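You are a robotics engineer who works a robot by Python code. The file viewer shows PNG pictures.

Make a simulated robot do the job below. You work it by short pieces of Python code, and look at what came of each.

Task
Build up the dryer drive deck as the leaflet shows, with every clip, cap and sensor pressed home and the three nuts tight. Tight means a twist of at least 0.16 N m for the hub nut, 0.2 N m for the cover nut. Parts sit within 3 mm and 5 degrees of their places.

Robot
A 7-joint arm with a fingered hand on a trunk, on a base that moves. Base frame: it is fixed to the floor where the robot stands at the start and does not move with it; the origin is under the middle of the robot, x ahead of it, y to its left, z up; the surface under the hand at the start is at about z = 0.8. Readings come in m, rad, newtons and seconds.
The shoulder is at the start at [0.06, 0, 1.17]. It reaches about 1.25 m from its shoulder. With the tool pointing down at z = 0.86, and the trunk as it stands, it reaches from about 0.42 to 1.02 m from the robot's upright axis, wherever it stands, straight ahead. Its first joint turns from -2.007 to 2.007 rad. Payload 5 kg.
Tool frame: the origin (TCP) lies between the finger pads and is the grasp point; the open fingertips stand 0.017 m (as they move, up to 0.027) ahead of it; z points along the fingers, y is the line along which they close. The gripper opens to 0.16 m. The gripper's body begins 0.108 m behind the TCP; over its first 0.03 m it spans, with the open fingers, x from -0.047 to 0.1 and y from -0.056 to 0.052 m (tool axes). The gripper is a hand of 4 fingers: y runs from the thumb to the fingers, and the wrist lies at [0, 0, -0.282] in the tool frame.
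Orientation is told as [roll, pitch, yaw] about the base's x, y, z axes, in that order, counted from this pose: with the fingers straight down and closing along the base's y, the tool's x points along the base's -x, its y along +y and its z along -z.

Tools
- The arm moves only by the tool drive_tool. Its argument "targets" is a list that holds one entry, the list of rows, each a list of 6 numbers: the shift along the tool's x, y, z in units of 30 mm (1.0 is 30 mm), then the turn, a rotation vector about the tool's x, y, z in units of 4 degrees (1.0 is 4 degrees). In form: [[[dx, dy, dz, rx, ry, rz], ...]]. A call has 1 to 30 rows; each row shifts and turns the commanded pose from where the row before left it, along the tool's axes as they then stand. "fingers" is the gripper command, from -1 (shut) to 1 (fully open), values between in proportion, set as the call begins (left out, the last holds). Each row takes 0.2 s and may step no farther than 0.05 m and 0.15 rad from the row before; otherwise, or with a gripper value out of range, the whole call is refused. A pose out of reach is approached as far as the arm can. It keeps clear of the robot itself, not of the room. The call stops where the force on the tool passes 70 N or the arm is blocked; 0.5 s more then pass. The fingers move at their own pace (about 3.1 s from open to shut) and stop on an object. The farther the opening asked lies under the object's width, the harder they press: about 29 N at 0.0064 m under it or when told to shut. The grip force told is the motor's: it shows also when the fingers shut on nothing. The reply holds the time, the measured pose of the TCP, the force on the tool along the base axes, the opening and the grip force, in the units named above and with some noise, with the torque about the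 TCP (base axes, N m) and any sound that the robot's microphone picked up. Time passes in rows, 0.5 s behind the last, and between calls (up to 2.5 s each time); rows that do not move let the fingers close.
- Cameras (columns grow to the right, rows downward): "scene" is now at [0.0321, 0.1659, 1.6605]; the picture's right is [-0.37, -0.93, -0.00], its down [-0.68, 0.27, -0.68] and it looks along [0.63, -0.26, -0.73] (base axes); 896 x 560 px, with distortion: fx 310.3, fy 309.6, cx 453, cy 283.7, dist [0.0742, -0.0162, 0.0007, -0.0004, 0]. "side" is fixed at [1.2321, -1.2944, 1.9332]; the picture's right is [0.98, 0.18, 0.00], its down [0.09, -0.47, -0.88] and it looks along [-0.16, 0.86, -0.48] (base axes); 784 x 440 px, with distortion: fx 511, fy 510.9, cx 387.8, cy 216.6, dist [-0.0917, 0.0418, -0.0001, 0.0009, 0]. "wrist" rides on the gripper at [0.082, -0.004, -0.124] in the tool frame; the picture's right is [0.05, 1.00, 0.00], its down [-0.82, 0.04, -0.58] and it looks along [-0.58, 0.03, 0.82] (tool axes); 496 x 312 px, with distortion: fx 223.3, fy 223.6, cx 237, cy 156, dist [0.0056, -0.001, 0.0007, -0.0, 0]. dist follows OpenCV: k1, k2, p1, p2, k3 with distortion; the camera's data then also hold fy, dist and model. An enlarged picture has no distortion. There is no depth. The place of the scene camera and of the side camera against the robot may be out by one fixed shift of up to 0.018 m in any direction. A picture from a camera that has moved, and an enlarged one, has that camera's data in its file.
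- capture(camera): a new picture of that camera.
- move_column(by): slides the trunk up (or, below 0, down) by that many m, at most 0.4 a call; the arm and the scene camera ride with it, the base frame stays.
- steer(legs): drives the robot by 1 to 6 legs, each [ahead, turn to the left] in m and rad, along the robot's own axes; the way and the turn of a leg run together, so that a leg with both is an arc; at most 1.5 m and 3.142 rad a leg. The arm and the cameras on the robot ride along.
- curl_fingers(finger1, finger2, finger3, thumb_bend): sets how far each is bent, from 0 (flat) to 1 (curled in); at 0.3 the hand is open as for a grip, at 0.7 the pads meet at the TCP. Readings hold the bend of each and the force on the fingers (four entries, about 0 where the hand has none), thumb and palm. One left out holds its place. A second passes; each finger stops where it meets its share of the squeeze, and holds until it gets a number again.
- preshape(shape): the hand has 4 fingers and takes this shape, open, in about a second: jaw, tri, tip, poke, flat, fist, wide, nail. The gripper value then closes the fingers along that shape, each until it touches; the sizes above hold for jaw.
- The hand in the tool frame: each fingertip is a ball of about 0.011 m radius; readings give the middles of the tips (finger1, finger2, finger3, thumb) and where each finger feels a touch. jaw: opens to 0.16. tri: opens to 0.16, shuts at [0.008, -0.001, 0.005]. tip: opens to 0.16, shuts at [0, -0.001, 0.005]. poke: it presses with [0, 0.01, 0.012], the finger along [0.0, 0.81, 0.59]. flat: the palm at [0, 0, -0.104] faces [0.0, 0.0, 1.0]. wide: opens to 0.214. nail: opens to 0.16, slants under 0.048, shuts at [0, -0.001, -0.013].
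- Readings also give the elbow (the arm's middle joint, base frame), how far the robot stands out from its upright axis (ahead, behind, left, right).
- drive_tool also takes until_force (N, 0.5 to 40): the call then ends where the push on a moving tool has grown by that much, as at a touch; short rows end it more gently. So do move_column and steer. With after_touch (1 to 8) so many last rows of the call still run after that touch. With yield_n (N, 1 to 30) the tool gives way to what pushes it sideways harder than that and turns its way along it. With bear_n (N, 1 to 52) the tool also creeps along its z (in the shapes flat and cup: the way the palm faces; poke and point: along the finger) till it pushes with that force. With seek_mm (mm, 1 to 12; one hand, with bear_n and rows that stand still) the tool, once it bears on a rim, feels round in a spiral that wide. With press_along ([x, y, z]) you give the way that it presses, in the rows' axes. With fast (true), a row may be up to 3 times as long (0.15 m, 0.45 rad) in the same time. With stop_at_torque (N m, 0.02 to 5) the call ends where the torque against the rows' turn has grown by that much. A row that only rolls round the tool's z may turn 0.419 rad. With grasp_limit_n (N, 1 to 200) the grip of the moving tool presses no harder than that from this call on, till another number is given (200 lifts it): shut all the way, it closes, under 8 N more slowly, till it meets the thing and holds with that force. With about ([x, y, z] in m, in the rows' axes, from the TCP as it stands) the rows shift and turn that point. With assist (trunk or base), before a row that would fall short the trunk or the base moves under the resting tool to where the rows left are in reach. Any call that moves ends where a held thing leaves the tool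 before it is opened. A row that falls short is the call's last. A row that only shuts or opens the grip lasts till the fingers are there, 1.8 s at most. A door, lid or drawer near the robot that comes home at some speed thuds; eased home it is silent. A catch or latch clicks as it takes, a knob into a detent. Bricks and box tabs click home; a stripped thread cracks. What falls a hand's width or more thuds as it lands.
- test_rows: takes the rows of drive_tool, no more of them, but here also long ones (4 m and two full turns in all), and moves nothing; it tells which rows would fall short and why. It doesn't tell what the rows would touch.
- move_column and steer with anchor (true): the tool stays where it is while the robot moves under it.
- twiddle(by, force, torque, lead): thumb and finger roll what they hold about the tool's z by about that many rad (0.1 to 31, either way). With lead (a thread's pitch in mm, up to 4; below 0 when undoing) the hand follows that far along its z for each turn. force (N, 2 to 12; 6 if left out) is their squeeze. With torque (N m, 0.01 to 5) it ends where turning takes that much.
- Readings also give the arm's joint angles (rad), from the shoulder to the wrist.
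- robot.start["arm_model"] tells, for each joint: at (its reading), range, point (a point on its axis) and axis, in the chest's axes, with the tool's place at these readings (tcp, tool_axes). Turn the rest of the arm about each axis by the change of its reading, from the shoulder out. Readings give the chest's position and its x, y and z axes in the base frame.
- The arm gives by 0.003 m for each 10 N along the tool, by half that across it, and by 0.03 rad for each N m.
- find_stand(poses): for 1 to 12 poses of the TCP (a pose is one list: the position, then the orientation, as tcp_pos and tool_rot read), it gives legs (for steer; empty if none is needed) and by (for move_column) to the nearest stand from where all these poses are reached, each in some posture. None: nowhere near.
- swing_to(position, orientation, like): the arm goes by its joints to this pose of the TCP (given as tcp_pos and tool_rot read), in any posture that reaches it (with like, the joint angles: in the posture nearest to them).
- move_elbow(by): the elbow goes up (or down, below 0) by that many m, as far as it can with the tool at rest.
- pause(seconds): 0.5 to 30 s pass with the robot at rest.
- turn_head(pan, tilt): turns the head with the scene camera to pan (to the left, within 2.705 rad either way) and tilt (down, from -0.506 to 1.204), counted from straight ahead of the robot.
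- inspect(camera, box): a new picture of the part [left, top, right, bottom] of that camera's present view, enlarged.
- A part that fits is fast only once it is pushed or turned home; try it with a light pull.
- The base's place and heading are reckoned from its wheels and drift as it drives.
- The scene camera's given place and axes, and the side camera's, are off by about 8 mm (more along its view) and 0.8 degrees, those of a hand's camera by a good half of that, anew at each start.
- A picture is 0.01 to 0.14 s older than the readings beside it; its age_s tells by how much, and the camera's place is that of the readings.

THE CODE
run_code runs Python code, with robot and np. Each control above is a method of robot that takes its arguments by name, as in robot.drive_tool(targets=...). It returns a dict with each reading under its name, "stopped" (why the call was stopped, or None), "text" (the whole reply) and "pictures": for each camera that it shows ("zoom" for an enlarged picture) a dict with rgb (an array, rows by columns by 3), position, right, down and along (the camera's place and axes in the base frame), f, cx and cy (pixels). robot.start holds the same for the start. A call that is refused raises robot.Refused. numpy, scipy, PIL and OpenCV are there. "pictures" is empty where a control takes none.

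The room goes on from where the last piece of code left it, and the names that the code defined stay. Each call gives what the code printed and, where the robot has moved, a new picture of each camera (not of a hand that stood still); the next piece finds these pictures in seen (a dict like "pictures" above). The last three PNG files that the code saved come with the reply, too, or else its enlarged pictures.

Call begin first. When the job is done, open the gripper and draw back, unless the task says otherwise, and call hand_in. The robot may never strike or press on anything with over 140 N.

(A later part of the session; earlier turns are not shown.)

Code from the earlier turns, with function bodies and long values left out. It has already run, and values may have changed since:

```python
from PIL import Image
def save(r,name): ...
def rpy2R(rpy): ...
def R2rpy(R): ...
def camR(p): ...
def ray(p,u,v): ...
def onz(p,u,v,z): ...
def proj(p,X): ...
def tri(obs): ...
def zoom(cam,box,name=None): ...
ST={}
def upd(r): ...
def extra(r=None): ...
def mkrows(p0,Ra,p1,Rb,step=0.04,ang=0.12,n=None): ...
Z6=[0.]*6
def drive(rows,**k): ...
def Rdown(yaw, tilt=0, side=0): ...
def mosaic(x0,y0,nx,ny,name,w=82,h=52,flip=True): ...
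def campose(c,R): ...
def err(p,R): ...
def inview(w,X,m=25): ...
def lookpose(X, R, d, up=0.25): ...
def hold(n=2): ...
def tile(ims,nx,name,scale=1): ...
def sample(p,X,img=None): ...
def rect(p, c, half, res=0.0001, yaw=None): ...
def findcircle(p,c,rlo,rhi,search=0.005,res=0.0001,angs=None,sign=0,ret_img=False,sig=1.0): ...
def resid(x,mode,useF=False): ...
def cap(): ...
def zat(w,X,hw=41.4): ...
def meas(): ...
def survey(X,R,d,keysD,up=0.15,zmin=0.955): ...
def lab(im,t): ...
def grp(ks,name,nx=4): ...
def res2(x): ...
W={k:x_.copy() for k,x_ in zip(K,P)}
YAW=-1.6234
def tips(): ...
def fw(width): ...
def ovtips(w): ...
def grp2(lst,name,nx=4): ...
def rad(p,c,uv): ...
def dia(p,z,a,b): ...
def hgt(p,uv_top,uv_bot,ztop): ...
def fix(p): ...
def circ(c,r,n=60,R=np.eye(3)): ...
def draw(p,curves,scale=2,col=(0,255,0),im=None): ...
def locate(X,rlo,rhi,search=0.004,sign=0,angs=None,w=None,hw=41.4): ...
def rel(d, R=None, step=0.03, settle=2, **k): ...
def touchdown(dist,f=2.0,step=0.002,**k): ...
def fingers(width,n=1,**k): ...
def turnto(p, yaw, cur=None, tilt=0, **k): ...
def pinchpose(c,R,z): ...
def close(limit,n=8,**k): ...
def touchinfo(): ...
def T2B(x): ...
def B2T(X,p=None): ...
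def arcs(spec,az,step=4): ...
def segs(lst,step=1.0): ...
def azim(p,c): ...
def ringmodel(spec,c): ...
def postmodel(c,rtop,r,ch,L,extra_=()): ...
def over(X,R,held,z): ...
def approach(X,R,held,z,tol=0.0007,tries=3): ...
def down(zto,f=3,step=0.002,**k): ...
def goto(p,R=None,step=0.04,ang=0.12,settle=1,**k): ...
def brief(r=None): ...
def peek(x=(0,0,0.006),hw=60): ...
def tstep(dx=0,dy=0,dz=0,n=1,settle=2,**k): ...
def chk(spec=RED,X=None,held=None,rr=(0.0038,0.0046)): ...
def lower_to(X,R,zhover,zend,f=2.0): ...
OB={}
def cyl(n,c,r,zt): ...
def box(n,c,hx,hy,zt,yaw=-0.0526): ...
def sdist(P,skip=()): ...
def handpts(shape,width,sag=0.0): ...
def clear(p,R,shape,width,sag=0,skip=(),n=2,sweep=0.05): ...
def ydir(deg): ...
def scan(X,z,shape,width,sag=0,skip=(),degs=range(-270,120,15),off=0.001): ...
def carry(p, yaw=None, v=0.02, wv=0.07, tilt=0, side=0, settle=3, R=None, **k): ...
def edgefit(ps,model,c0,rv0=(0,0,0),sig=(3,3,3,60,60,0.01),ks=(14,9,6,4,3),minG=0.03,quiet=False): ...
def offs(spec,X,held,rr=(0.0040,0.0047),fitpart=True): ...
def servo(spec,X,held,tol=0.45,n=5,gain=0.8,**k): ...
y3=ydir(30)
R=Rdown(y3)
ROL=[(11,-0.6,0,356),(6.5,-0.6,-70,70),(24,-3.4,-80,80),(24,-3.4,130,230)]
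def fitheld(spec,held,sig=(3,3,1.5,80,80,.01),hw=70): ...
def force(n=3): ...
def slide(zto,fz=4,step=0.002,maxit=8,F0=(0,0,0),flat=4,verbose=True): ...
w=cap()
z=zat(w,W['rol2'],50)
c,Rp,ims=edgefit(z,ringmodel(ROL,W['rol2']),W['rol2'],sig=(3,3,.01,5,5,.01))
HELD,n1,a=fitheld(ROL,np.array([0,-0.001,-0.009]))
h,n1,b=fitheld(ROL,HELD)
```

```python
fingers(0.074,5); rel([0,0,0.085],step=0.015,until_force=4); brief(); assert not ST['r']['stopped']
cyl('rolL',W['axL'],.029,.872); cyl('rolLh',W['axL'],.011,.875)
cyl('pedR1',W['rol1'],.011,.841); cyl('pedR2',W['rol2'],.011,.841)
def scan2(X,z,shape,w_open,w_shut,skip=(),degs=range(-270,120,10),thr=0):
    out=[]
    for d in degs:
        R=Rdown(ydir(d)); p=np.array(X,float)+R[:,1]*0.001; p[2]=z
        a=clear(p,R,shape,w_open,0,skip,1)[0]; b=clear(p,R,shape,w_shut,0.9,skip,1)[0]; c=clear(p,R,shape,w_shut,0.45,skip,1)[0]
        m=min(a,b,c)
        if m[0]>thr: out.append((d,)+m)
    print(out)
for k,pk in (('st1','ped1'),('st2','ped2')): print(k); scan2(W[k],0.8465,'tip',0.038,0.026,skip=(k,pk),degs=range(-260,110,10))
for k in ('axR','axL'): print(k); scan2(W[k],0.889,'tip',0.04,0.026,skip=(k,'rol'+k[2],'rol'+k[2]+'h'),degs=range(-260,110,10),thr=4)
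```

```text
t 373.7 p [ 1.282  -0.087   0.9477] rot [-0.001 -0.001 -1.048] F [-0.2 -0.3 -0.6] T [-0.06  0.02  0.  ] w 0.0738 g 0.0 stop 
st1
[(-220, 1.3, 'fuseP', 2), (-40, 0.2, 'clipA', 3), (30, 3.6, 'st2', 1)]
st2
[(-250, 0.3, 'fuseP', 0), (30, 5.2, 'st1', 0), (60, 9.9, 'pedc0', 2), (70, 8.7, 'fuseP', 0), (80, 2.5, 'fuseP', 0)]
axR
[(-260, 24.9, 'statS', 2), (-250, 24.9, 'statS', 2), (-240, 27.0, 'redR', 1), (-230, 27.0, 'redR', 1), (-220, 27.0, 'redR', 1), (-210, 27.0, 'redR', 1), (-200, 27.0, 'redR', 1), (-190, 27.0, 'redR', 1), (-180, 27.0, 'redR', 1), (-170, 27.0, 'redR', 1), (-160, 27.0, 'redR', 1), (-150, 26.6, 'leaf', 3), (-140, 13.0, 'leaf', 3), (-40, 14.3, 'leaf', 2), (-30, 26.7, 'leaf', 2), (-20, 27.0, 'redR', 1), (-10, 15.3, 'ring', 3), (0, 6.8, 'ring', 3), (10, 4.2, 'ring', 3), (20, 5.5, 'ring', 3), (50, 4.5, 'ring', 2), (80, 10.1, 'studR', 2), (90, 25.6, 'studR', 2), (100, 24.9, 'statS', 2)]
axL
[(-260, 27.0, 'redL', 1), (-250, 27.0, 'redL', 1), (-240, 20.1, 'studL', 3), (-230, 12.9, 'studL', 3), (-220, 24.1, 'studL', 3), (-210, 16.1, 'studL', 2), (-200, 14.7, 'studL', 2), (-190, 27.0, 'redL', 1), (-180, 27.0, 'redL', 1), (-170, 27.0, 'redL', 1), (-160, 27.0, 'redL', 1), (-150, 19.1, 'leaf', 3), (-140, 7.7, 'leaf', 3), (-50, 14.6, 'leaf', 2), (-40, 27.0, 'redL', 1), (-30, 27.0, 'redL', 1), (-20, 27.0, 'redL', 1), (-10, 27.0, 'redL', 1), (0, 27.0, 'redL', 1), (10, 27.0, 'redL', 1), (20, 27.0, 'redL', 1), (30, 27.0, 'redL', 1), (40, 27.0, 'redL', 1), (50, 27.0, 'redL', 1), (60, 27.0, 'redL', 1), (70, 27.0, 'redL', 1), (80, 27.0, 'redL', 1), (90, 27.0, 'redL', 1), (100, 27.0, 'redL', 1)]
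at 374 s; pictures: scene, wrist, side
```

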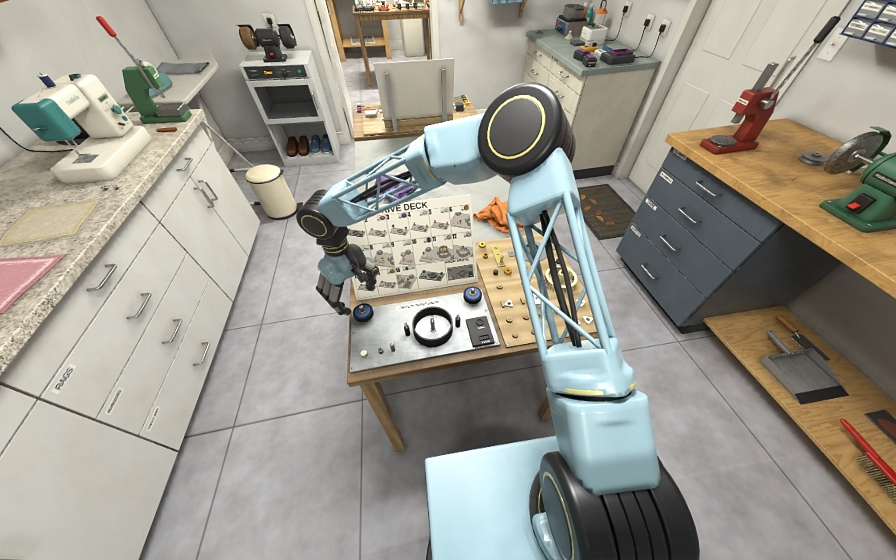

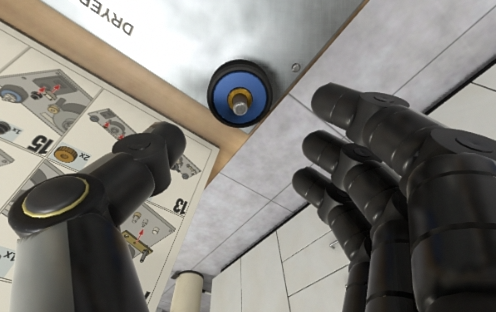

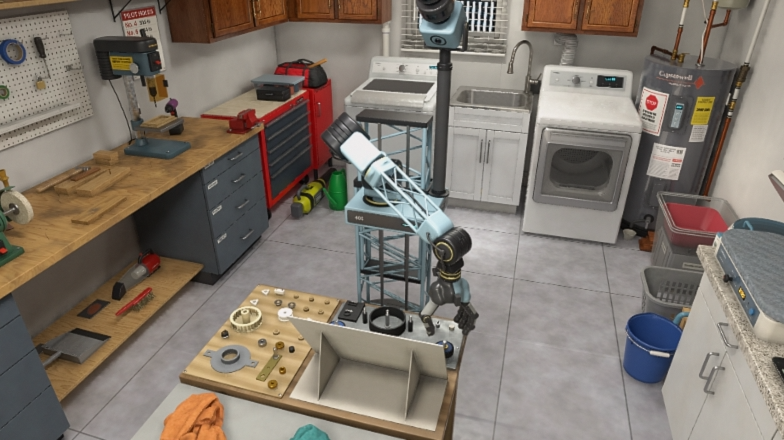

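```python
y4=ydir(62); R=Rdown(y4)
upd(robot.preshape(shape='tip')); fingers(0.039,1)
turnto(pinchpose(W['st2'],R,0.95),y4); goto(pinchpose(W['st2'],R,0.88),R,settle=3); tips()
STL=[(13.5,0,125,235),(13.5,0,-55,55),(14,-2.0,-55,55),(7.2,0,0,356)]
w=cap(); z=zat(w,W['st2'],45); c,Rp,ims=edgefit(z,ringmodel(STL,W['st2']),W['st2'],sig=(3,3,.01,5,5,.01))
X=(c+W['st2'])/2
lower_to(X,R,0.855,0.842)
h0,n0,a=fitheld(STL,B2T(W['st2']),hw=50,sig=(2,2,1,10,10,.01)); tile([ims[0],a],2,'a.png')
```

```text
tip w 0.0374 bend [0.01, 0.6, 0.02, 0.61] tips [[0.0305, 0.1252, -0.0149], [-0.0003, 0.0284, 0.0072], [-0.0307, 0.1237, -0.0154], [0.0, -0.0326, 0.0036]] ff [0.0, 0.0, 0.0, 0.1, 0.0, 0.0]
fit c [0.6752 0.043  0.8406] d [-0.72 -0.55 -0.  ] rot deg [ 0.03  0.1  -0.  ] inl 0.66
t 387.5 p [0.6757 0.0451 0.8465] rot [-0.003  0.003 -0.492] F [ 0.1 -0.1  0.4] T [ 0.05 -0.02  0.01] w 0.0383 g 0.2 stop stopped in row 9: the force on the tool changed by as much as was asked; the commanded pos
[]
err [-0.3  0.9]
fit c [0.6757 0.0441 0.8395] d [-0.34  0.15 -1.18] rot deg [ 0.04  0.28 -0.  ] inl 0.82
held [-0.51 -1.24  7.1 ] normal [-0.0018 -0.001  -1.    ]
at 387 s; pictures: scene, wrist, side, a.png
```

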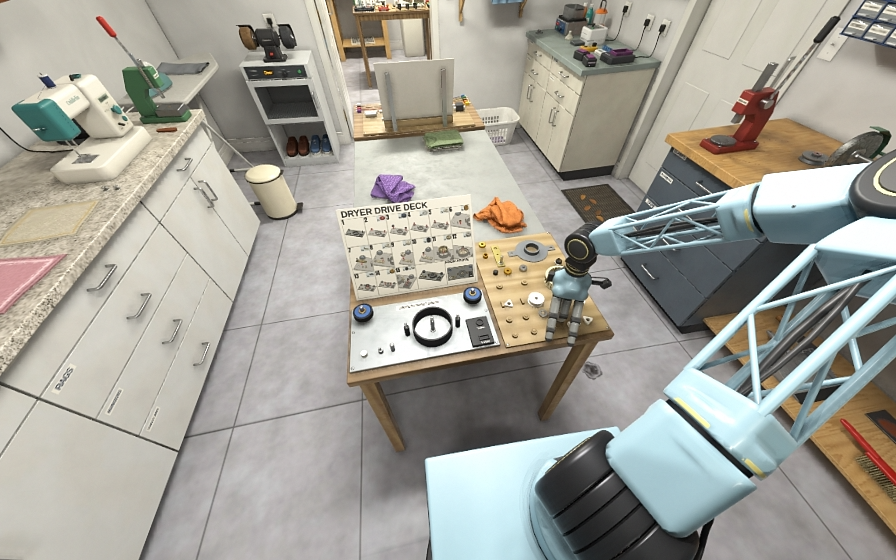

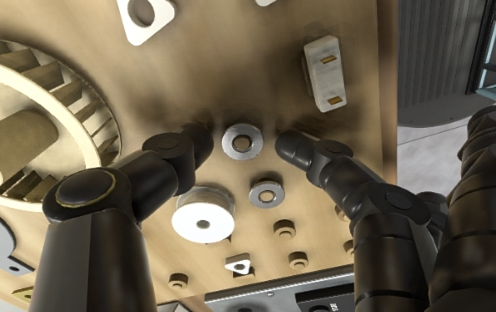

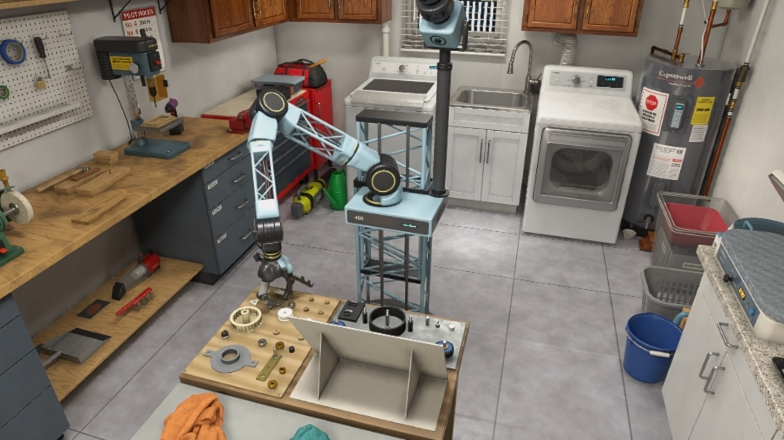

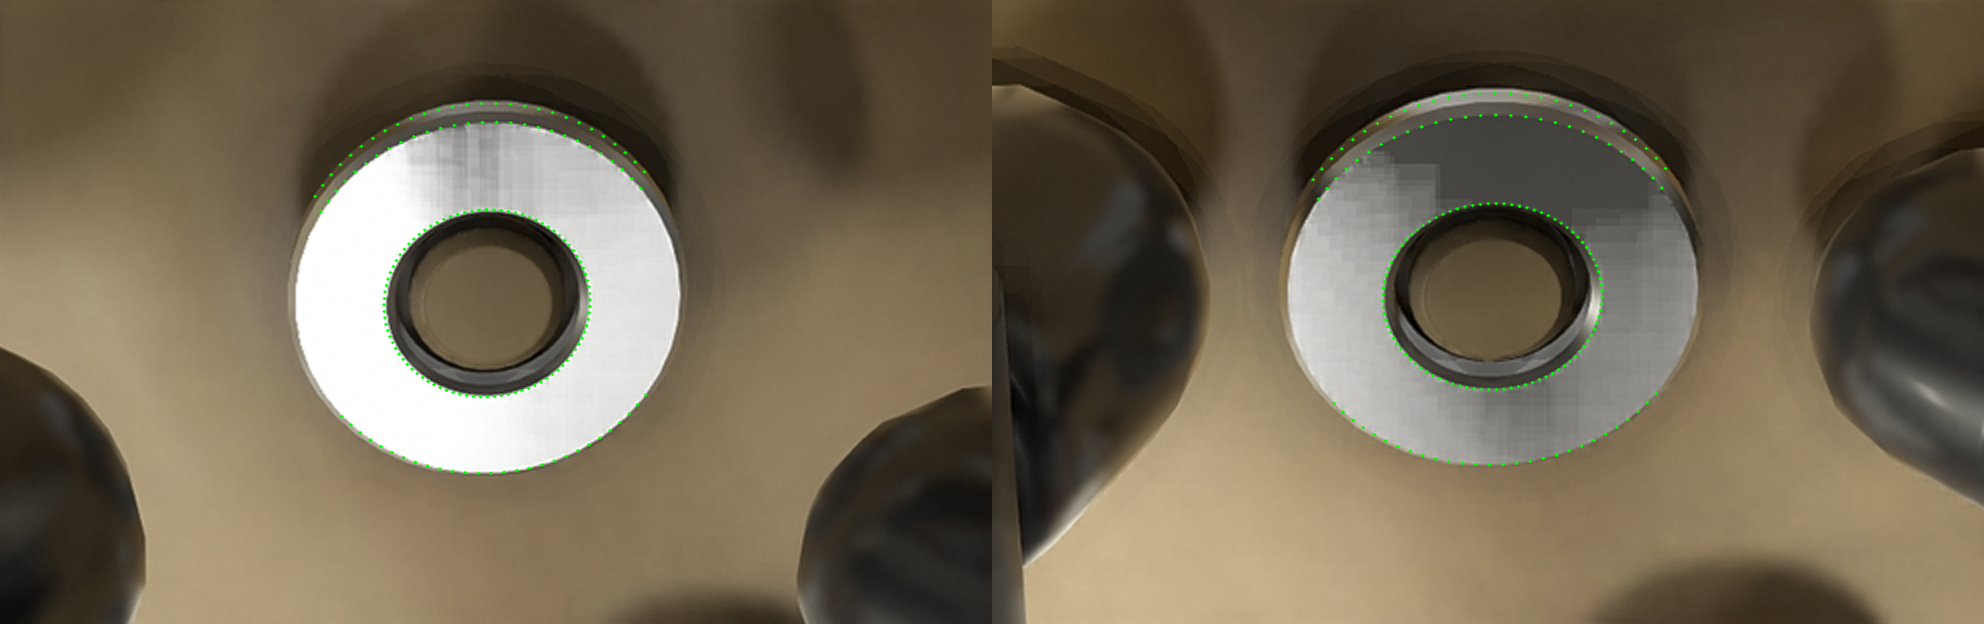

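```python
STL=[(13.4,0,125,235),(13.4,0,-55,55),(14,-2.4,-55,55),(7.1,0,0,356)]
r=close(9,8); brief(); tips(); touchinfo()
carry(ST['p']+[0,0,0.015],v=0.003); tips(); touchinfo()
HELD,n1,a=fitheld(STL,np.array([0,-0.001,0.0055]),hw=50,sig=(2,2,1,100,100,.01))
upd(robot.pause(seconds=5)); tips()
h,n1,b=fitheld(STL,HELD,hw=50,sig=(2,2,1,100,100,.01)); tile([a,b],2,'a.png')
```

```text
t 389.5 p [0.6767 0.0443 0.8469] rot [-0.004  0.003 -0.492] F [1.3 0.4 3.4] T [-0.01  0.01  0.01] w 0.0243 g 8.7 stop 
tip w 0.0243 bend [0.23, 0.65, 0.22, 0.64] tips [[0.03, 0.099, 0.0029], [0.0006, 0.0209, 0.0046], [-0.0294, 0.1001, 0.0031], [0.0003, -0.0239, 0.0036]] ff [0.1, 7.0, 0.1, 0.0, 7.3, 0.1]
['touch: [-, [-0.0011, 0.0133, 0.006], -, [0.0013, -0.0138, 0.009]]']
STOPPED stopped in row 5: the held thing left the tool; the commanded pose is now the measured one
Traceback (most recent call last):
  File "code59", line 4, in <module>
    carry(ST['p']+[0,0,0.015],v=0.003); tips(); touchinfo()
    ~~~~~^^^^^^^^^^^^^^^^^^^^^^^^^^^^^
  File "code46", line 20, in carry
    print('STOPPED',r['stopped']); ST['yaw']=y0+(yaw-y0)*s_; yy=R2rpy(ST['R'])[2]; ST['yaw']=yy+2*np.pi*np.round((ST['yaw']-yy)/2/np.pi); raise Exception('stopped')
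                                                                                                                                          ^^^^^^^^^^^^^^^^^^^^^^^^^^
Exception: stopped
at 391 s; pictures: scene, wrist, side
```

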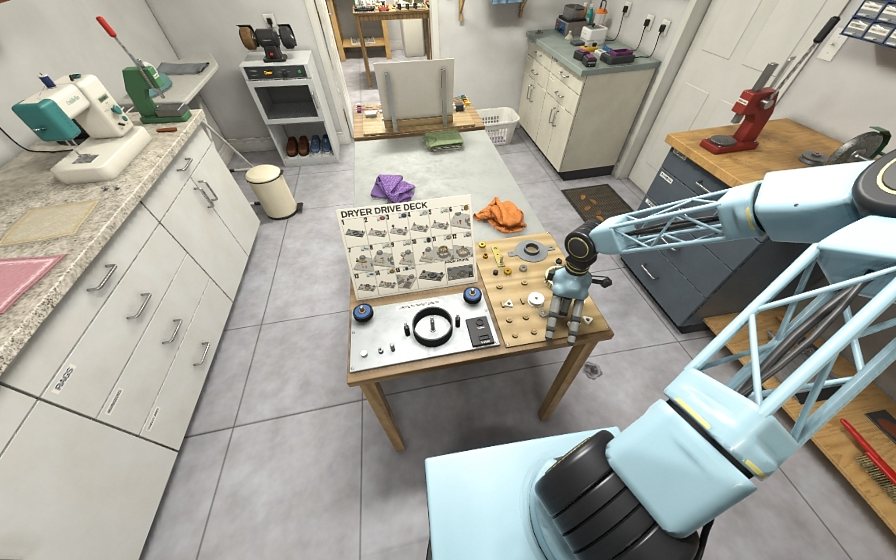

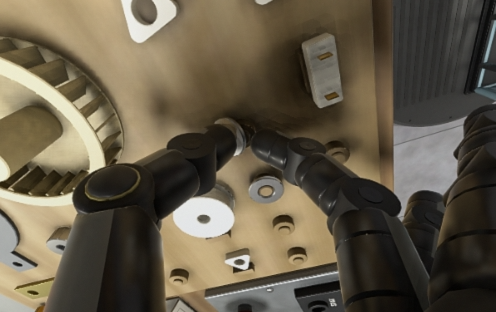

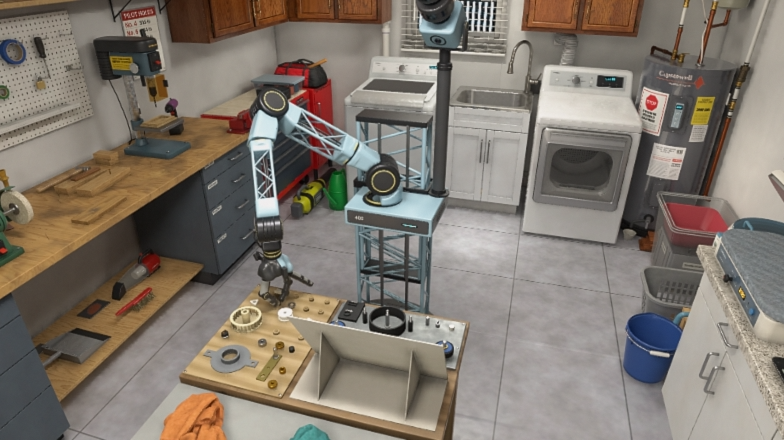

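```python
brief(); tips(); touchinfo()
a=peek((0,-0.003,0.012),50)
sd=robot.capture(camera='side')['pictures']['side']; u,v=proj(sd,ST['p'])[0]; zz=zoom('side',[u-40,v-22,u+40,v+22])
tile([draw(a,[]),zz],2,'a.png')
```

```text
t 390.9 p [0.677  0.0448 0.8526] rot [-0.003  0.003 -0.492] F [-0.2  0.1 -0.3] T [-0.02  0.02  0.03] w 0.0079 g 0.0 stop stopped in row 5: the held thing left the tool; the commanded pose is now the measured one
tip w 0.0079 bend [0.02, 0.68, 0.02, 0.67] tips [[0.0301, 0.1237, -0.0137], [0.0003, 0.0132, 0.0064], [-0.0298, 0.1244, -0.0141], [0.0001, -0.0171, 0.0044]] ff [0.0, 0.0, 0.0, 0.1, 0.5, 0.0]
['touch: [-, -, -, [0.0018, -0.0072, 0.0099]]']
at 391 s; pictures: a.png
```

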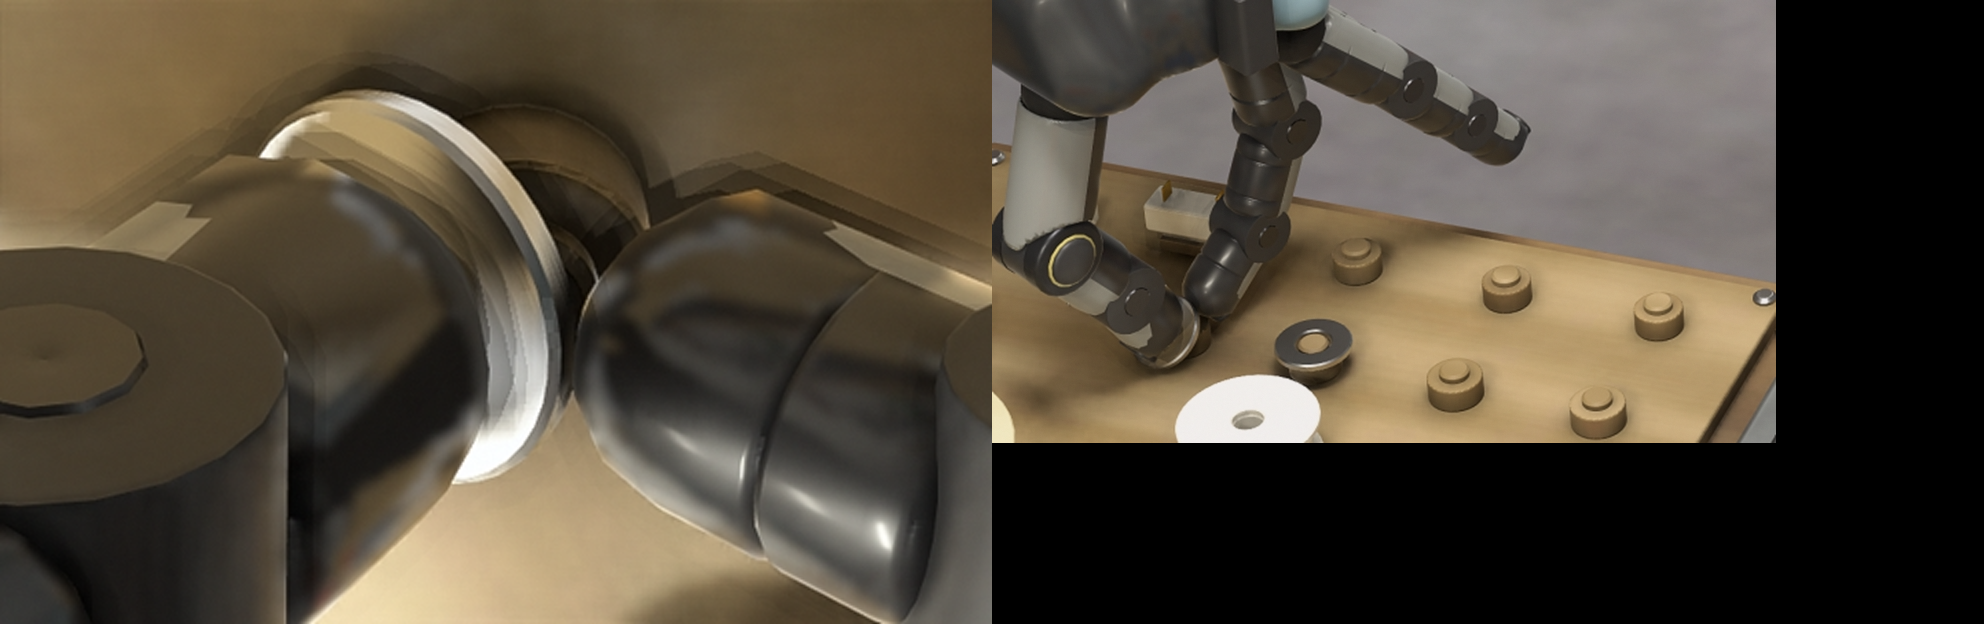

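```python
r=drive([[0,0,-0.1,0,0,0]]*4+[Z6],fingers=fw(0.014)); rel([0,0,0.03],step=0.01); fingers(0.04,4); brief()
w=cap(); a=zat(w,W['st2']-[0.004,0.008,0.005],50)
sd=robot.capture(camera='side')['pictures']['side']; u,v=proj(sd,W['st2'])[0]; zz=zoom('side',[u-40,v-22,u+40,v+22])
tile([draw(a,[]),zz],2,'a.png')
```

```text
t 395.4 p [0.676  0.0441 0.8938] rot [-0.004  0.003 -0.492] F [-0.3 -0.7  0.2] T [ 0.01  0.   -0.01] w 0.0408 g 0.0 stop
at 395 s; pictures: scene, wrist, side, a.png
```

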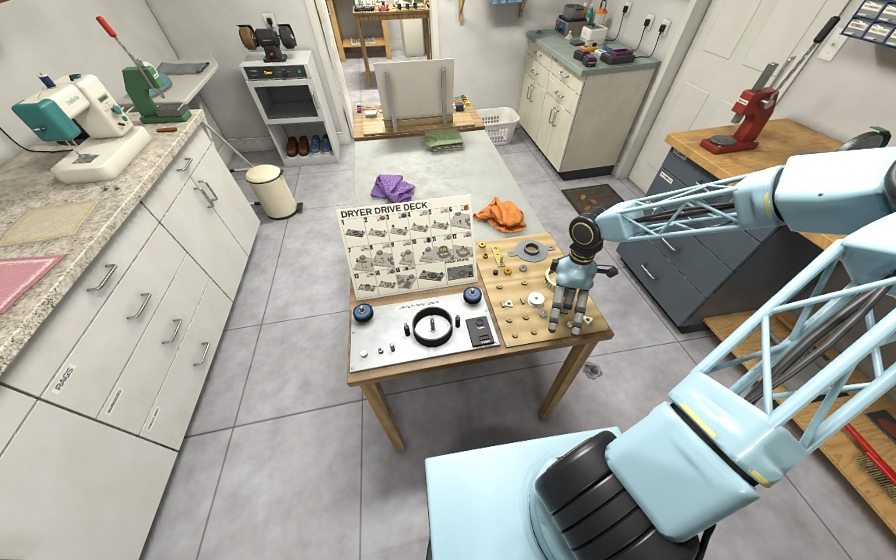

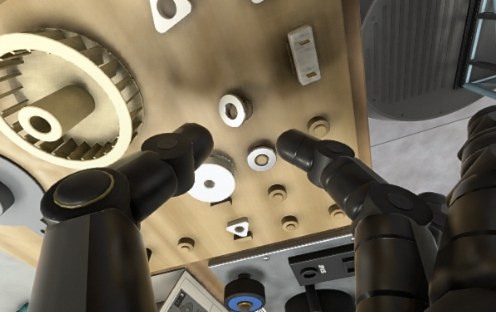

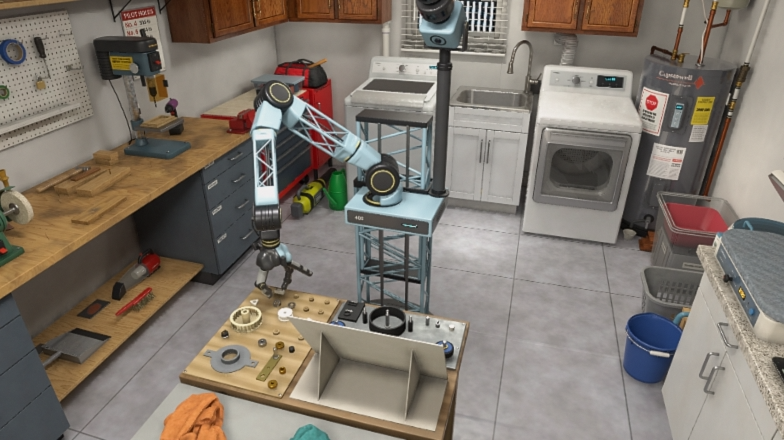

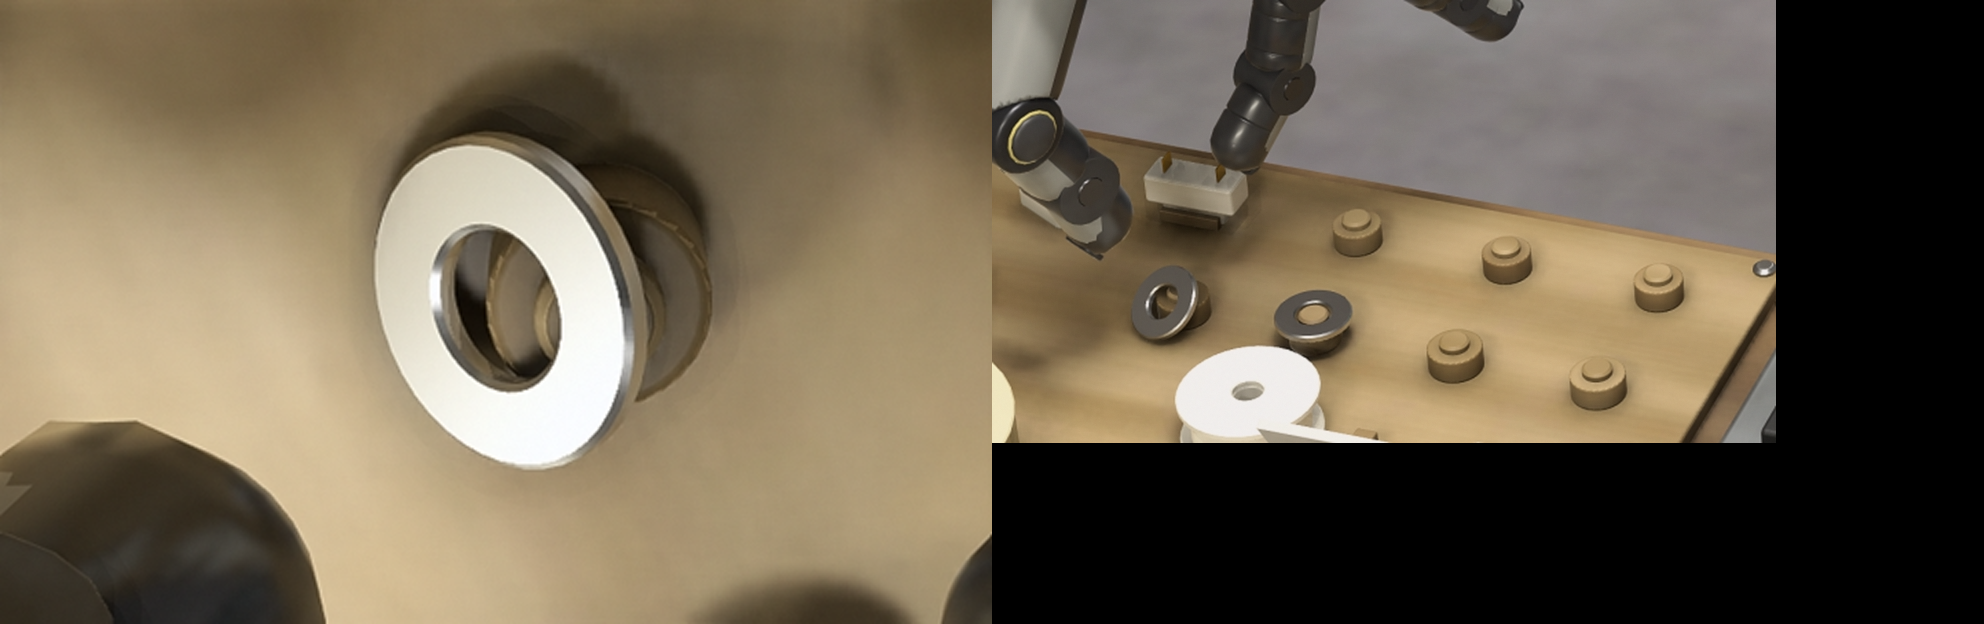

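```python
g=onz(a,252,154,0.840); print(g)
ax=np.array([np.cos(np.radians(152)),np.sin(np.radians(152)),0])
c,Rp,ims=edgefit(a,arcs([(13.4,0,0,356),(7.1,0,0,356)],0),g,rv0=ax*np.radians(-43),sig=(3,3,1,200,200,200)); print(Rp[:,2],np.degrees(np.arctan2(Rp[1,2],Rp[0,2])))
tile(ims,1,'a.png'); LEAN=c
cyl('st2',c,.014,.851)
print('st1'); scan2(W['st1'],0.836,'nail',0.038,0.018,skip=('st1','ped1'),degs=range(-260,110,5),thr=-2)
for X in ([0.655,0.050],[0.645,0.054],[0.635,0.058],[0.695,0.028],[0.665,0.015],[0.655,0.0]):
    print(X); scan2([*X,0],0.828,'nail',0.038,0.018,skip=('st1','st2'),degs=range(-260,110,5),thr=0)
```

```text
[0.6704 0.0371 0.84  ]
fit c [0.6701 0.0363 0.8399] d [-0.3  -0.83 -0.07] rot deg [ 33.18 -20.22   2.13] inl 0.99
[-0.3161 -0.5419  0.7787] -120.25297382452447
st1
[(-35, 0.3, 'blkB', 2), (30, -1.8, 'st2', 1)]
[0.655, 0.05]
[]
[0.645, 0.054]
[]
[0.635, 0.058]
[]
[0.695, 0.028]
[]
[0.665, 0.015]
[]
[0.655, 0.0]
[]
at 395 s; pictures: a.png
```

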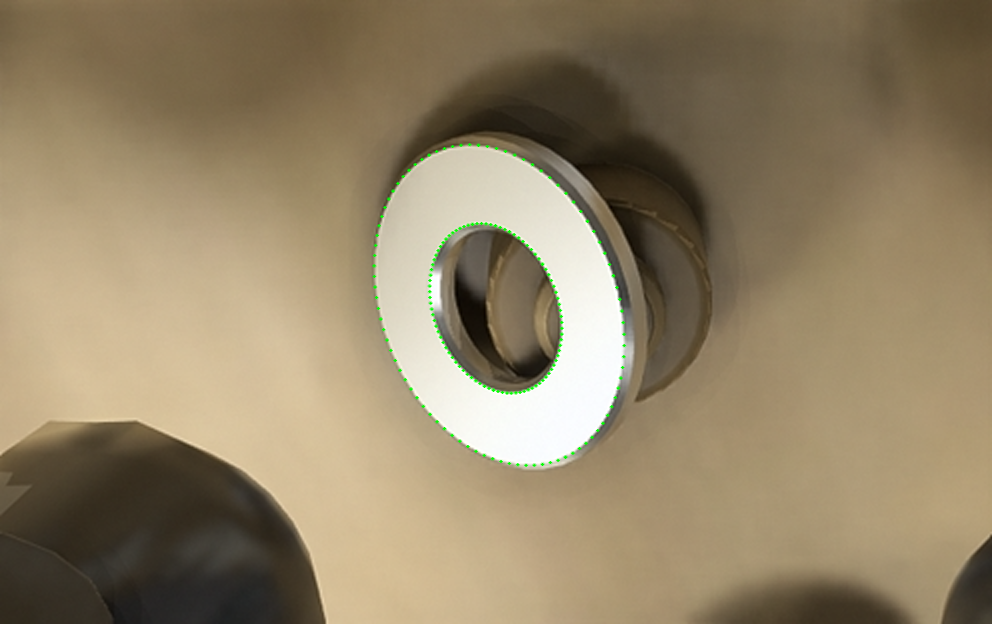

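```python
rel([0,0,0.04])
upd(robot.preshape(shape='nail')); fingers(0.038,6); tips()
wn=cap(); Image.fromarray(ovtips(wn)).save('a.png')
goto([0.70,0.04,0.95],Rdown(YAW)); ST['yaw']=YAW; hold(2)
sd=robot.capture(camera='side')['pictures']['side']; u,v=proj(sd,ST['p']+[0.02,0,0.04])[0]; zsn=zoom('side',[u-55,v-31,u+55,v+31]); zsn['tcp']=ST['p'].copy(); zsn['Rt']=ST['R'].copy()
sc=robot.capture(camera='scene')['pictures']['scene']; u,v=proj(sc,ST['p']+[0.02,0,0.04])[0]; zcn=zoom('scene',[u-60,v-38,u+60,v+38])
tile([zsn,zcn],2,'b.png')
```

```text
nail w 0.0382 bend [0.04, 0.65, 0.04, 0.5] tips [[0.0296, 0.1196, -0.01], [-0.0004, 0.029, -0.012], [-0.0297, 0.1203, -0.011], [0.0002, -0.0324, -0.0138]] ff [0.0, 0.0, 0.0, 0.0, 0.0, 0.1]
at 404 s; pictures: scene, wrist, side, a.png, b.png
```

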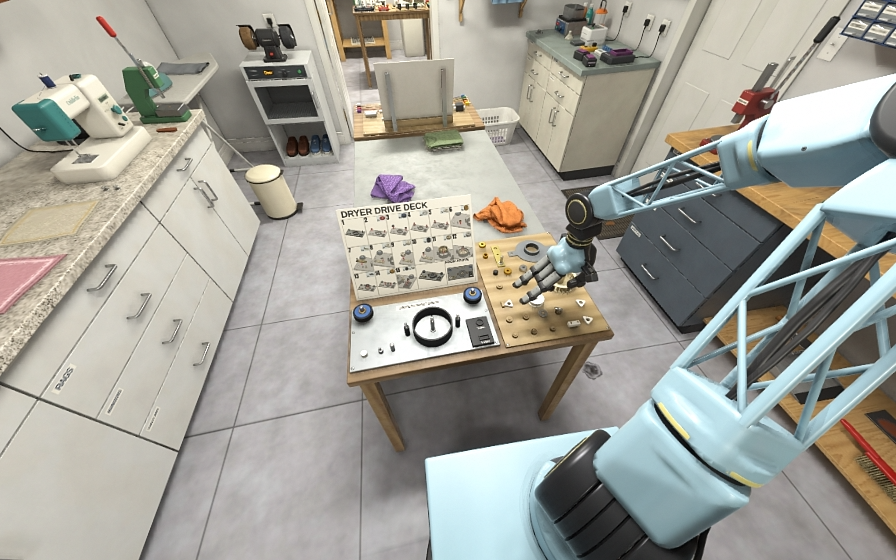

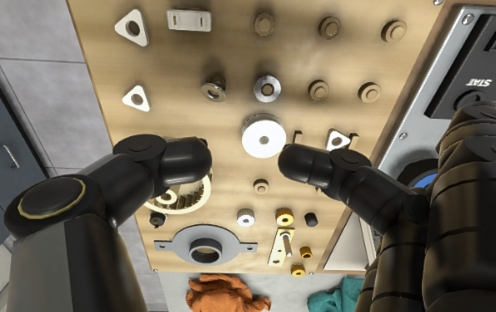

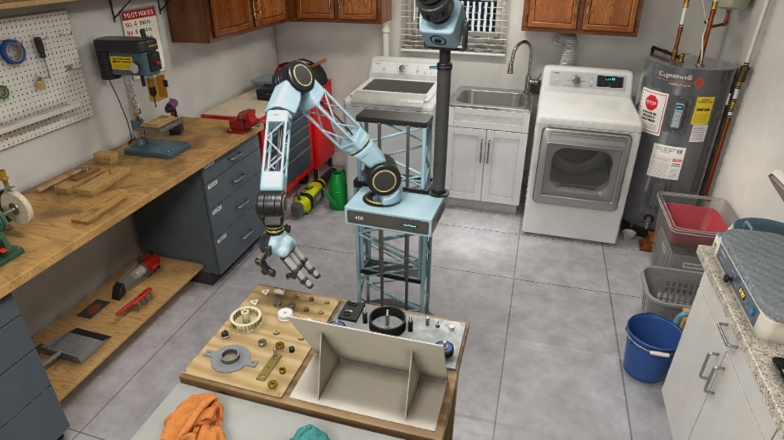

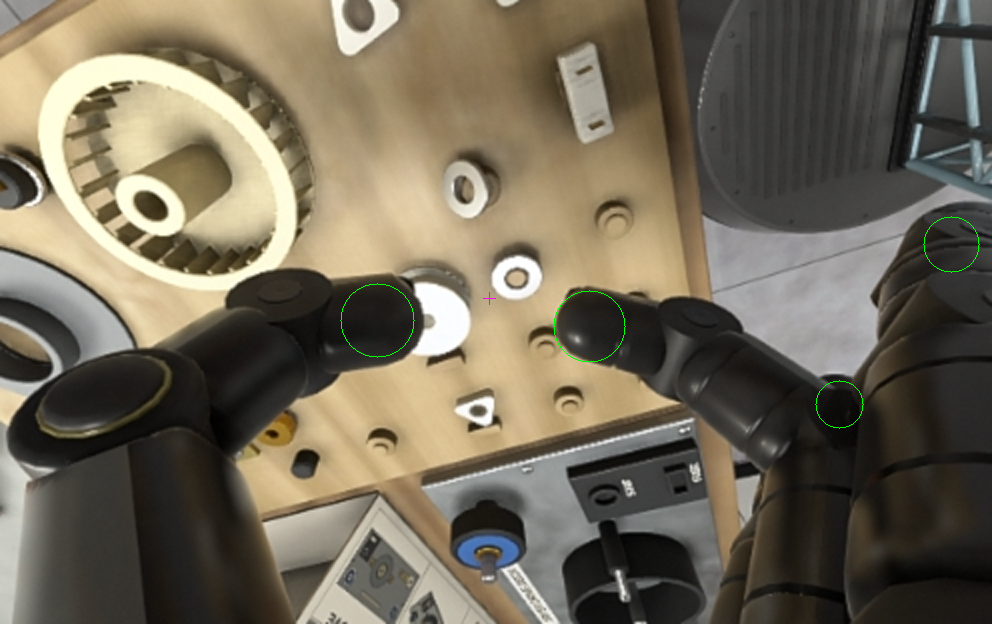

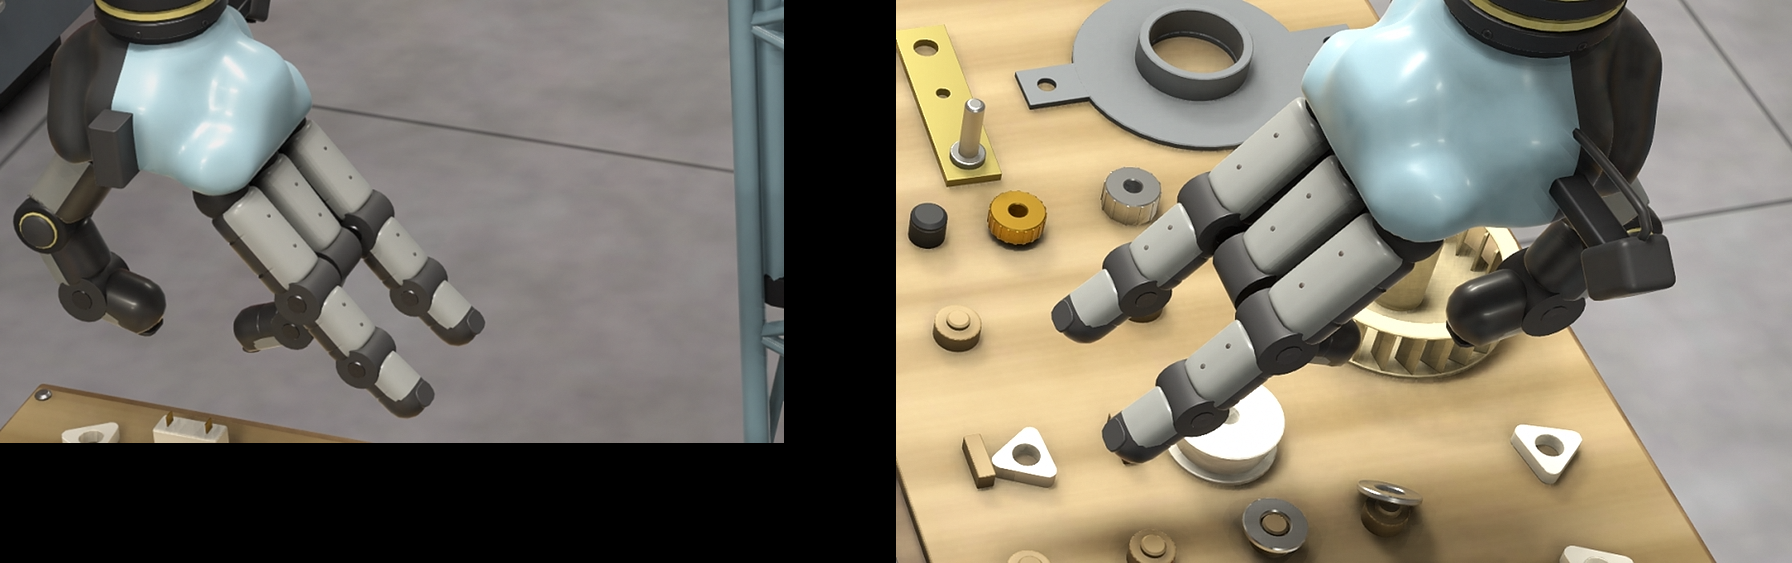

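```python
def onx(p,u,v,x):
    o,d=ray(p,u,v); o=B2T(o,p); d=p['Rt'].T@d; return o+d*(x-o[0])/d[0]
for nm,uv,x in (('IP',(281,292),.014),('MCP',(103,400),.017),('DIP',(699,319),.0125)): print(nm,onx(wn,uv[0]/2,uv[1]/2,x)*1e3)
tt=onx(zsn,140,304,0)
for nm,uv,x in (('Ttip',(140,304),0),('IP',(82,299),-.014),('MCP',(35,231),-.017),('Ftip',(255,326),0),('DIP',(288,333),-.0125),('Otip',(408,396),-.03),('ODIP',(356,368),-.0425),('OPIP',(297,303),-.043)): print(nm,(onx(zsn,*uv,x)-tt+[0,-.0324,-.0138])*1e3)
```

```text
IP [ 14.     -53.8285 -22.2994]
MCP [ 17.     -69.4165 -62.2453]
DIP [ 12.5     51.7227 -24.7973]
Ttip [  0.  -32.4 -13.8]
IP [-14.     -55.0208 -22.7834]
MCP [-17.     -72.7853 -61.4148]
Ftip [  0.      26.8378 -10.2952]
DIP [-12.5     49.7871 -18.627 ]
Otip [-30.     115.9405  -5.3264]
ODIP [-42.5     96.8083 -27.3018]
OPIP [-43.      70.9335 -60.3523]
at 404 s; pictures: none, as the robot has not moved
```

```python
def handpts(shape,width,sag=0.0):
    h=width/2; ch=[]
    if shape=='nail':
        ch+=[([(0,h+.010,-.012),(0,h+.032,-.022),(0,h*.7+.052,-.058),(0,.035,-.11)],[.011,.012,.0125,.014]),([(0,-h-.0135,-.0138),(0,-h-.0355,-.0225),(0,-h*.7-.058,-.062),(0,-.04,-.11)],[.013,.0135,.015,.015])]
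    else:
        fx=(0,) if shape=='tip' else (-.03,0,.03)
        for x in fx: ch+=[([(x,h+.0105,.006),(x,h*.9+.026,-.016),(x,h*.5+.048,-.055),(x,.035,-.11)],[.011,.012,.0125,.014])]
        ch+=[([(0,-h-.013,.004),(0,-h*.9-.029,-.016),(0,-h*.5-.054,-.055),(0,-.04,-.11)],[.013,.0135,.015,.015])]
    if shape!='jaw':
        ty,tz=0.124-0.029*sag,-0.014+0.019*sag
        for x in(-.03,.03): ch+=[([(x,ty,tz),(x,ty-.020+.004*sag,tz-.020),(x,.076-.008*sag,-.066+.005*sag),(x,.035,-.11)],[.011,.012,.0125,.014])]
    ch+=[([(0.03,0,-.14),(.085,0,-.125)],[.04,.025])]
    P=[];Rr=[];I=[]
    for j,(pts,rs) in enumerate(ch):
        pts=np.array(pts)
        for a in range(len(pts)-1):
            for t in np.linspace(0,1,7): P.append(pts[a]*(1-t)+pts[a+1]*t); Rr.append(rs[a]*(1-t)+rs[a+1]*t); I.append(j)
    return np.array(P),np.array(Rr),np.array(I)
def scan3(X,z,shape,w_open,w_shut,skip=(),degs=range(-260,110,5),thr=0):
    out=[]; stat=tuple(k for k in OB if k.startswith(('ped','blk')))+('leafbase',)
    for d in degs:
        R=Rdown(ydir(d)); p=np.array(X,float)+R[:,1]*0.001; p[2]=z
        a=clear(p,R,shape,w_open,0,skip,1)[0]
        if a[0]<=thr: continue
        a2=clear(p,R,shape,w_shut,0,skip,1,0)[0]; b=clear(p,R,shape,w_shut,0.8,skip+stat,1,0)[0]; c=clear(p,R,shape,w_shut,0.4,skip+stat,1,0)[0]; e=clear(p,R,shape,w_shut,0.6,skip,1,0)[0]
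        m=min(a,a2,b,c)
        if m[0]>thr: out.append((d,)+m+(('sag:'+e[1],) if e[0]<0 else ()))
    print(out); return out
print('st1'); _=scan3(W['st1'],0.836,'nail',0.037,0.018,skip=('st1','ped1'),thr=-1)
for X in ([0.655,0.050],[0.645,0.054],[0.635,0.058],[0.695,0.028],[0.665,0.015],[0.655,0.0],[0.64,0.02]):
    print(X); _=scan3([*X,0],0.828,'nail',0.037,0.018,skip=('st1','st2'),thr=-1)
for k in ('clipA','clipB','clipC'):
    print(k); _=scan3(W[k],0.828,'nail',0.038,0.018,skip=('st1','st2',k),thr=-1)
```

```text
st1
[(-35, 1.8, 'clipA', 2), (30, -0.9, 'st2', 1), (45, 1.2, 'pedc2', 2, 'sag:pedc2')]
[0.655, 0.05]
[(45, 1.6, 'ped2', 0), (50, 2.3, 'fuseP', 0, 'sag:pedc0')]
[0.645, 0.054]
[(-240, -0.3, 'ped2', 1, 'sag:ped2'), (40, -0.6, 'clipB', 1, 'sag:pedc0')]
[0.635, 0.058]
[(-170, -0.7, 'clipB', 0)]
[0.695, 0.028]
[(55, -0.7, 'pedc1', 2, 'sag:pedc1'), (60, 1.8, 'ped1', 0, 'sag:pedc1'), (65, 3.3, 'pedc0', 0, 'sag:pedc1'), (70, 3.2, 'pedc0', 0), (75, 3.4, 'fuseP', 3)]
[0.665, 0.015]
[]
[0.655, 0.0]
[(-55, 0.2, 'pul', 3)]
[0.64, 0.02]
[]
clipA
[(-255, -0.6, 'blkA', 1, 'sag:blkA'), (-85, 0.9, 'cap', 2), (85, -0.0, 'ped0', 0, 'sag:pedc1'), (105, -0.6, 'blkA', 1, 'sag:blkA')]
clipB
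[(-225, -0.4, 'wheel', 1), (-220, 4.3, 'wheel', 1), (-215, 9.1, 'wheel', 1), (-210, 14.2, 'wheel', 1), (-205, 19.3, 'wheel', 1), (-200, 24.4, 'wheel', 1), (-195, 23.7, 'ped2', 1), (-190, 20.3, 'ped2', 1), (-185, 17.4, 'ped2', 1), (-180, 15.3, 'ped2', 1), (-175, 14.0, 'ped2', 1), (-170, 13.7, 'ped2', 1), (-165, 14.3, 'ped2', 1), (-160, 15.8, 'ped2', 1), (-155, 18.2, 'ped2', 1), (-150, 21.2, 'ped2', 1), (-145, 14.3, 'wheel', 3), (-140, 7.3, 'wheel', 3), (-135, -0.1, 'wheel', 3), (10, 1.3, 'pedc0', 3)]
clipC
[(-260, 3.7, 'clipB', 1), (-255, 6.3, 'clipB', 1), (-250, 9.6, 'clipB', 1), (-245, 13.0, 'clipB', 1), (-240, 16.6, 'clipB', 1), (-235, 15.1, 'fuseP', 1), (-230, 13.2, 'fuseP', 1), (-225, 11.1, 'fuseP', 1), (-220, 8.8, 'fuseP', 1), (-215, 6.3, 'fuseP', 1), (-210, 3.8, 'fuseP', 1), (-205, 1.0, 'fuseP', 1), (-135, 0.7, 'fuseP', 1), (-130, 2.6, 'clipB', 3), (-125, 0.6, 'clipB', 3), (-120, -0.1, 'clipB', 3), (-55, -0.0, 'wheel', 2, 'sag:ped2'), (-50, 3.7, 'pul', 3, 'sag:ped2'), (-45, 0.6, 'ped1', 3, 'sag:ped2'), (-25, 2.4, 'pul', 2, 'sag:ped2'), (45, 2.4, 'fuseP', 0), (50, 5.4, 'fuseP', 0), (55, 5.0, 'clipB', 1), (60, 2.6, 'clipB', 1), (65, 1.1, 'clipB', 1), (70, -0.0, 'clipB', 1), (75, -0.5, 'clipB', 1), (80, -0.6, 'clipB', 1), (85, -0.3, 'clipB', 1), (90, 0.4, 'clipB', 1), (95, 1.7, 'clipB', 1), (100, 3.7, 'clipB', 1), (105, 6.3, 'clipB', 1)]
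at 404 s; pictures: none, as the robot has not moved
```

```python
def best(X,z,shape,w_open,w_shut,skip,degs=range(-260,110,10)):
    b=(-99,); stat=tuple(k for k in OB if k.startswith(('ped','blk')))+('leafbase',)
    for d in degs:
        R=Rdown(ydir(d)); p=np.array([X[0],X[1],z])+R[:,1]*0.001
        a=clear(p,R,shape,w_open,0,skip,1,0)[0][0]
        if a<b[0]: continue
        m=min(a,clear(p,R,shape,w_shut,0,skip,1,0)[0][0],clear(p,R,shape,w_shut,0.8,skip+stat,1,0)[0][0],clear(p,R,shape,w_shut,0.4,skip+stat,1,0)[0][0])
        if m>b[0]: b=(m,d)
    return b
for y in (0.06,0.05,0.04,0.03,0.02,0.01,0.0):
    print(y,[best((x,y),0.828,'nail',0.037,0.018,('st1','st2')) for x in (0.62,0.63,0.64,0.65,0.66,0.67,0.68,0.69)])
for d in (-218,-208,-198):
    R=Rdown(ydir(d)); print(d,clear(pinchpose(LEAN,R,0.847),R,'jaw',0.038,0,('st2',),3),clear(pinchpose(LEAN,R,0.847),R,'jaw',0.002,0,('st2','ped2'),3))
```

```text
0.06 [(-1.4, -170), (-0.4, -170), (0.5, -170), (1.7, -160), (3.8, 40), (0.8, 20), (0.1, 0), (-4.0, 0)]
0.05 [(2.3, -210), (-1.1, -260), (0.3, -250), (0.7, 40), (1.9, 50), (0.1, 50), (-4.1, -210), (-1.3, 90)]
0.04 [(1.4, -230), (3.8, -220), (1.4, -230), (1.4, -230), (-3.3, -230), (-4.8, 70), (0.3, 50), (3.8, 80)]
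0.03 [(0.0, -240), (1.5, -240), (2.0, -240), (-0.4, -200), (-3.8, -190), (-4.0, -180), (-3.7, 30), (3.6, 60)]
0.02 [(-5.1, 30), (-5.2, -220), (-1.6, -240), (-0.5, -180), (-1.2, -180), (-1.7, 10), (-4.0, 40), (1.5, 70)]
0.01 [(-1.3, -160), (0.2, -170), (-0.8, -180), (-4.0, -180), (-3.1, -60), (-1.9, -60), (-4.7, 10), (-0.6, 70)]
0.0 [(7.2, -170), (3.6, -180), (-1.3, -180), (-4.7, -210), (-2.7, -60), (4.9, -60), (-3.2, -60), (-4.5, 70)]
-218 [(-1.8, 'fuseP', 0), (0.2, 'pul', 3), (10.4, 'ped2', 3)] [(6.9, 'fuseP', 0), (13.2, 'pul', 3), (19.9, 'st1', 3)]
-208 [(1.5, 'fuseP', 0), (2.0, 'pul', 3), (8.5, 'st1', 3)] [(8.1, 'fuseP', 0), (14.2, 'pul', 3), (17.1, 'st1', 3)]
-198 [(3.9, 'st1', 3), (5.8, 'pul', 3), (6.1, 'fuseP', 0)] [(10.3, 'fuseP', 0), (14.7, 'st1', 3), (16.3, 'pul', 3)]
at 404 s; pictures: none, as the robot has not moved
```

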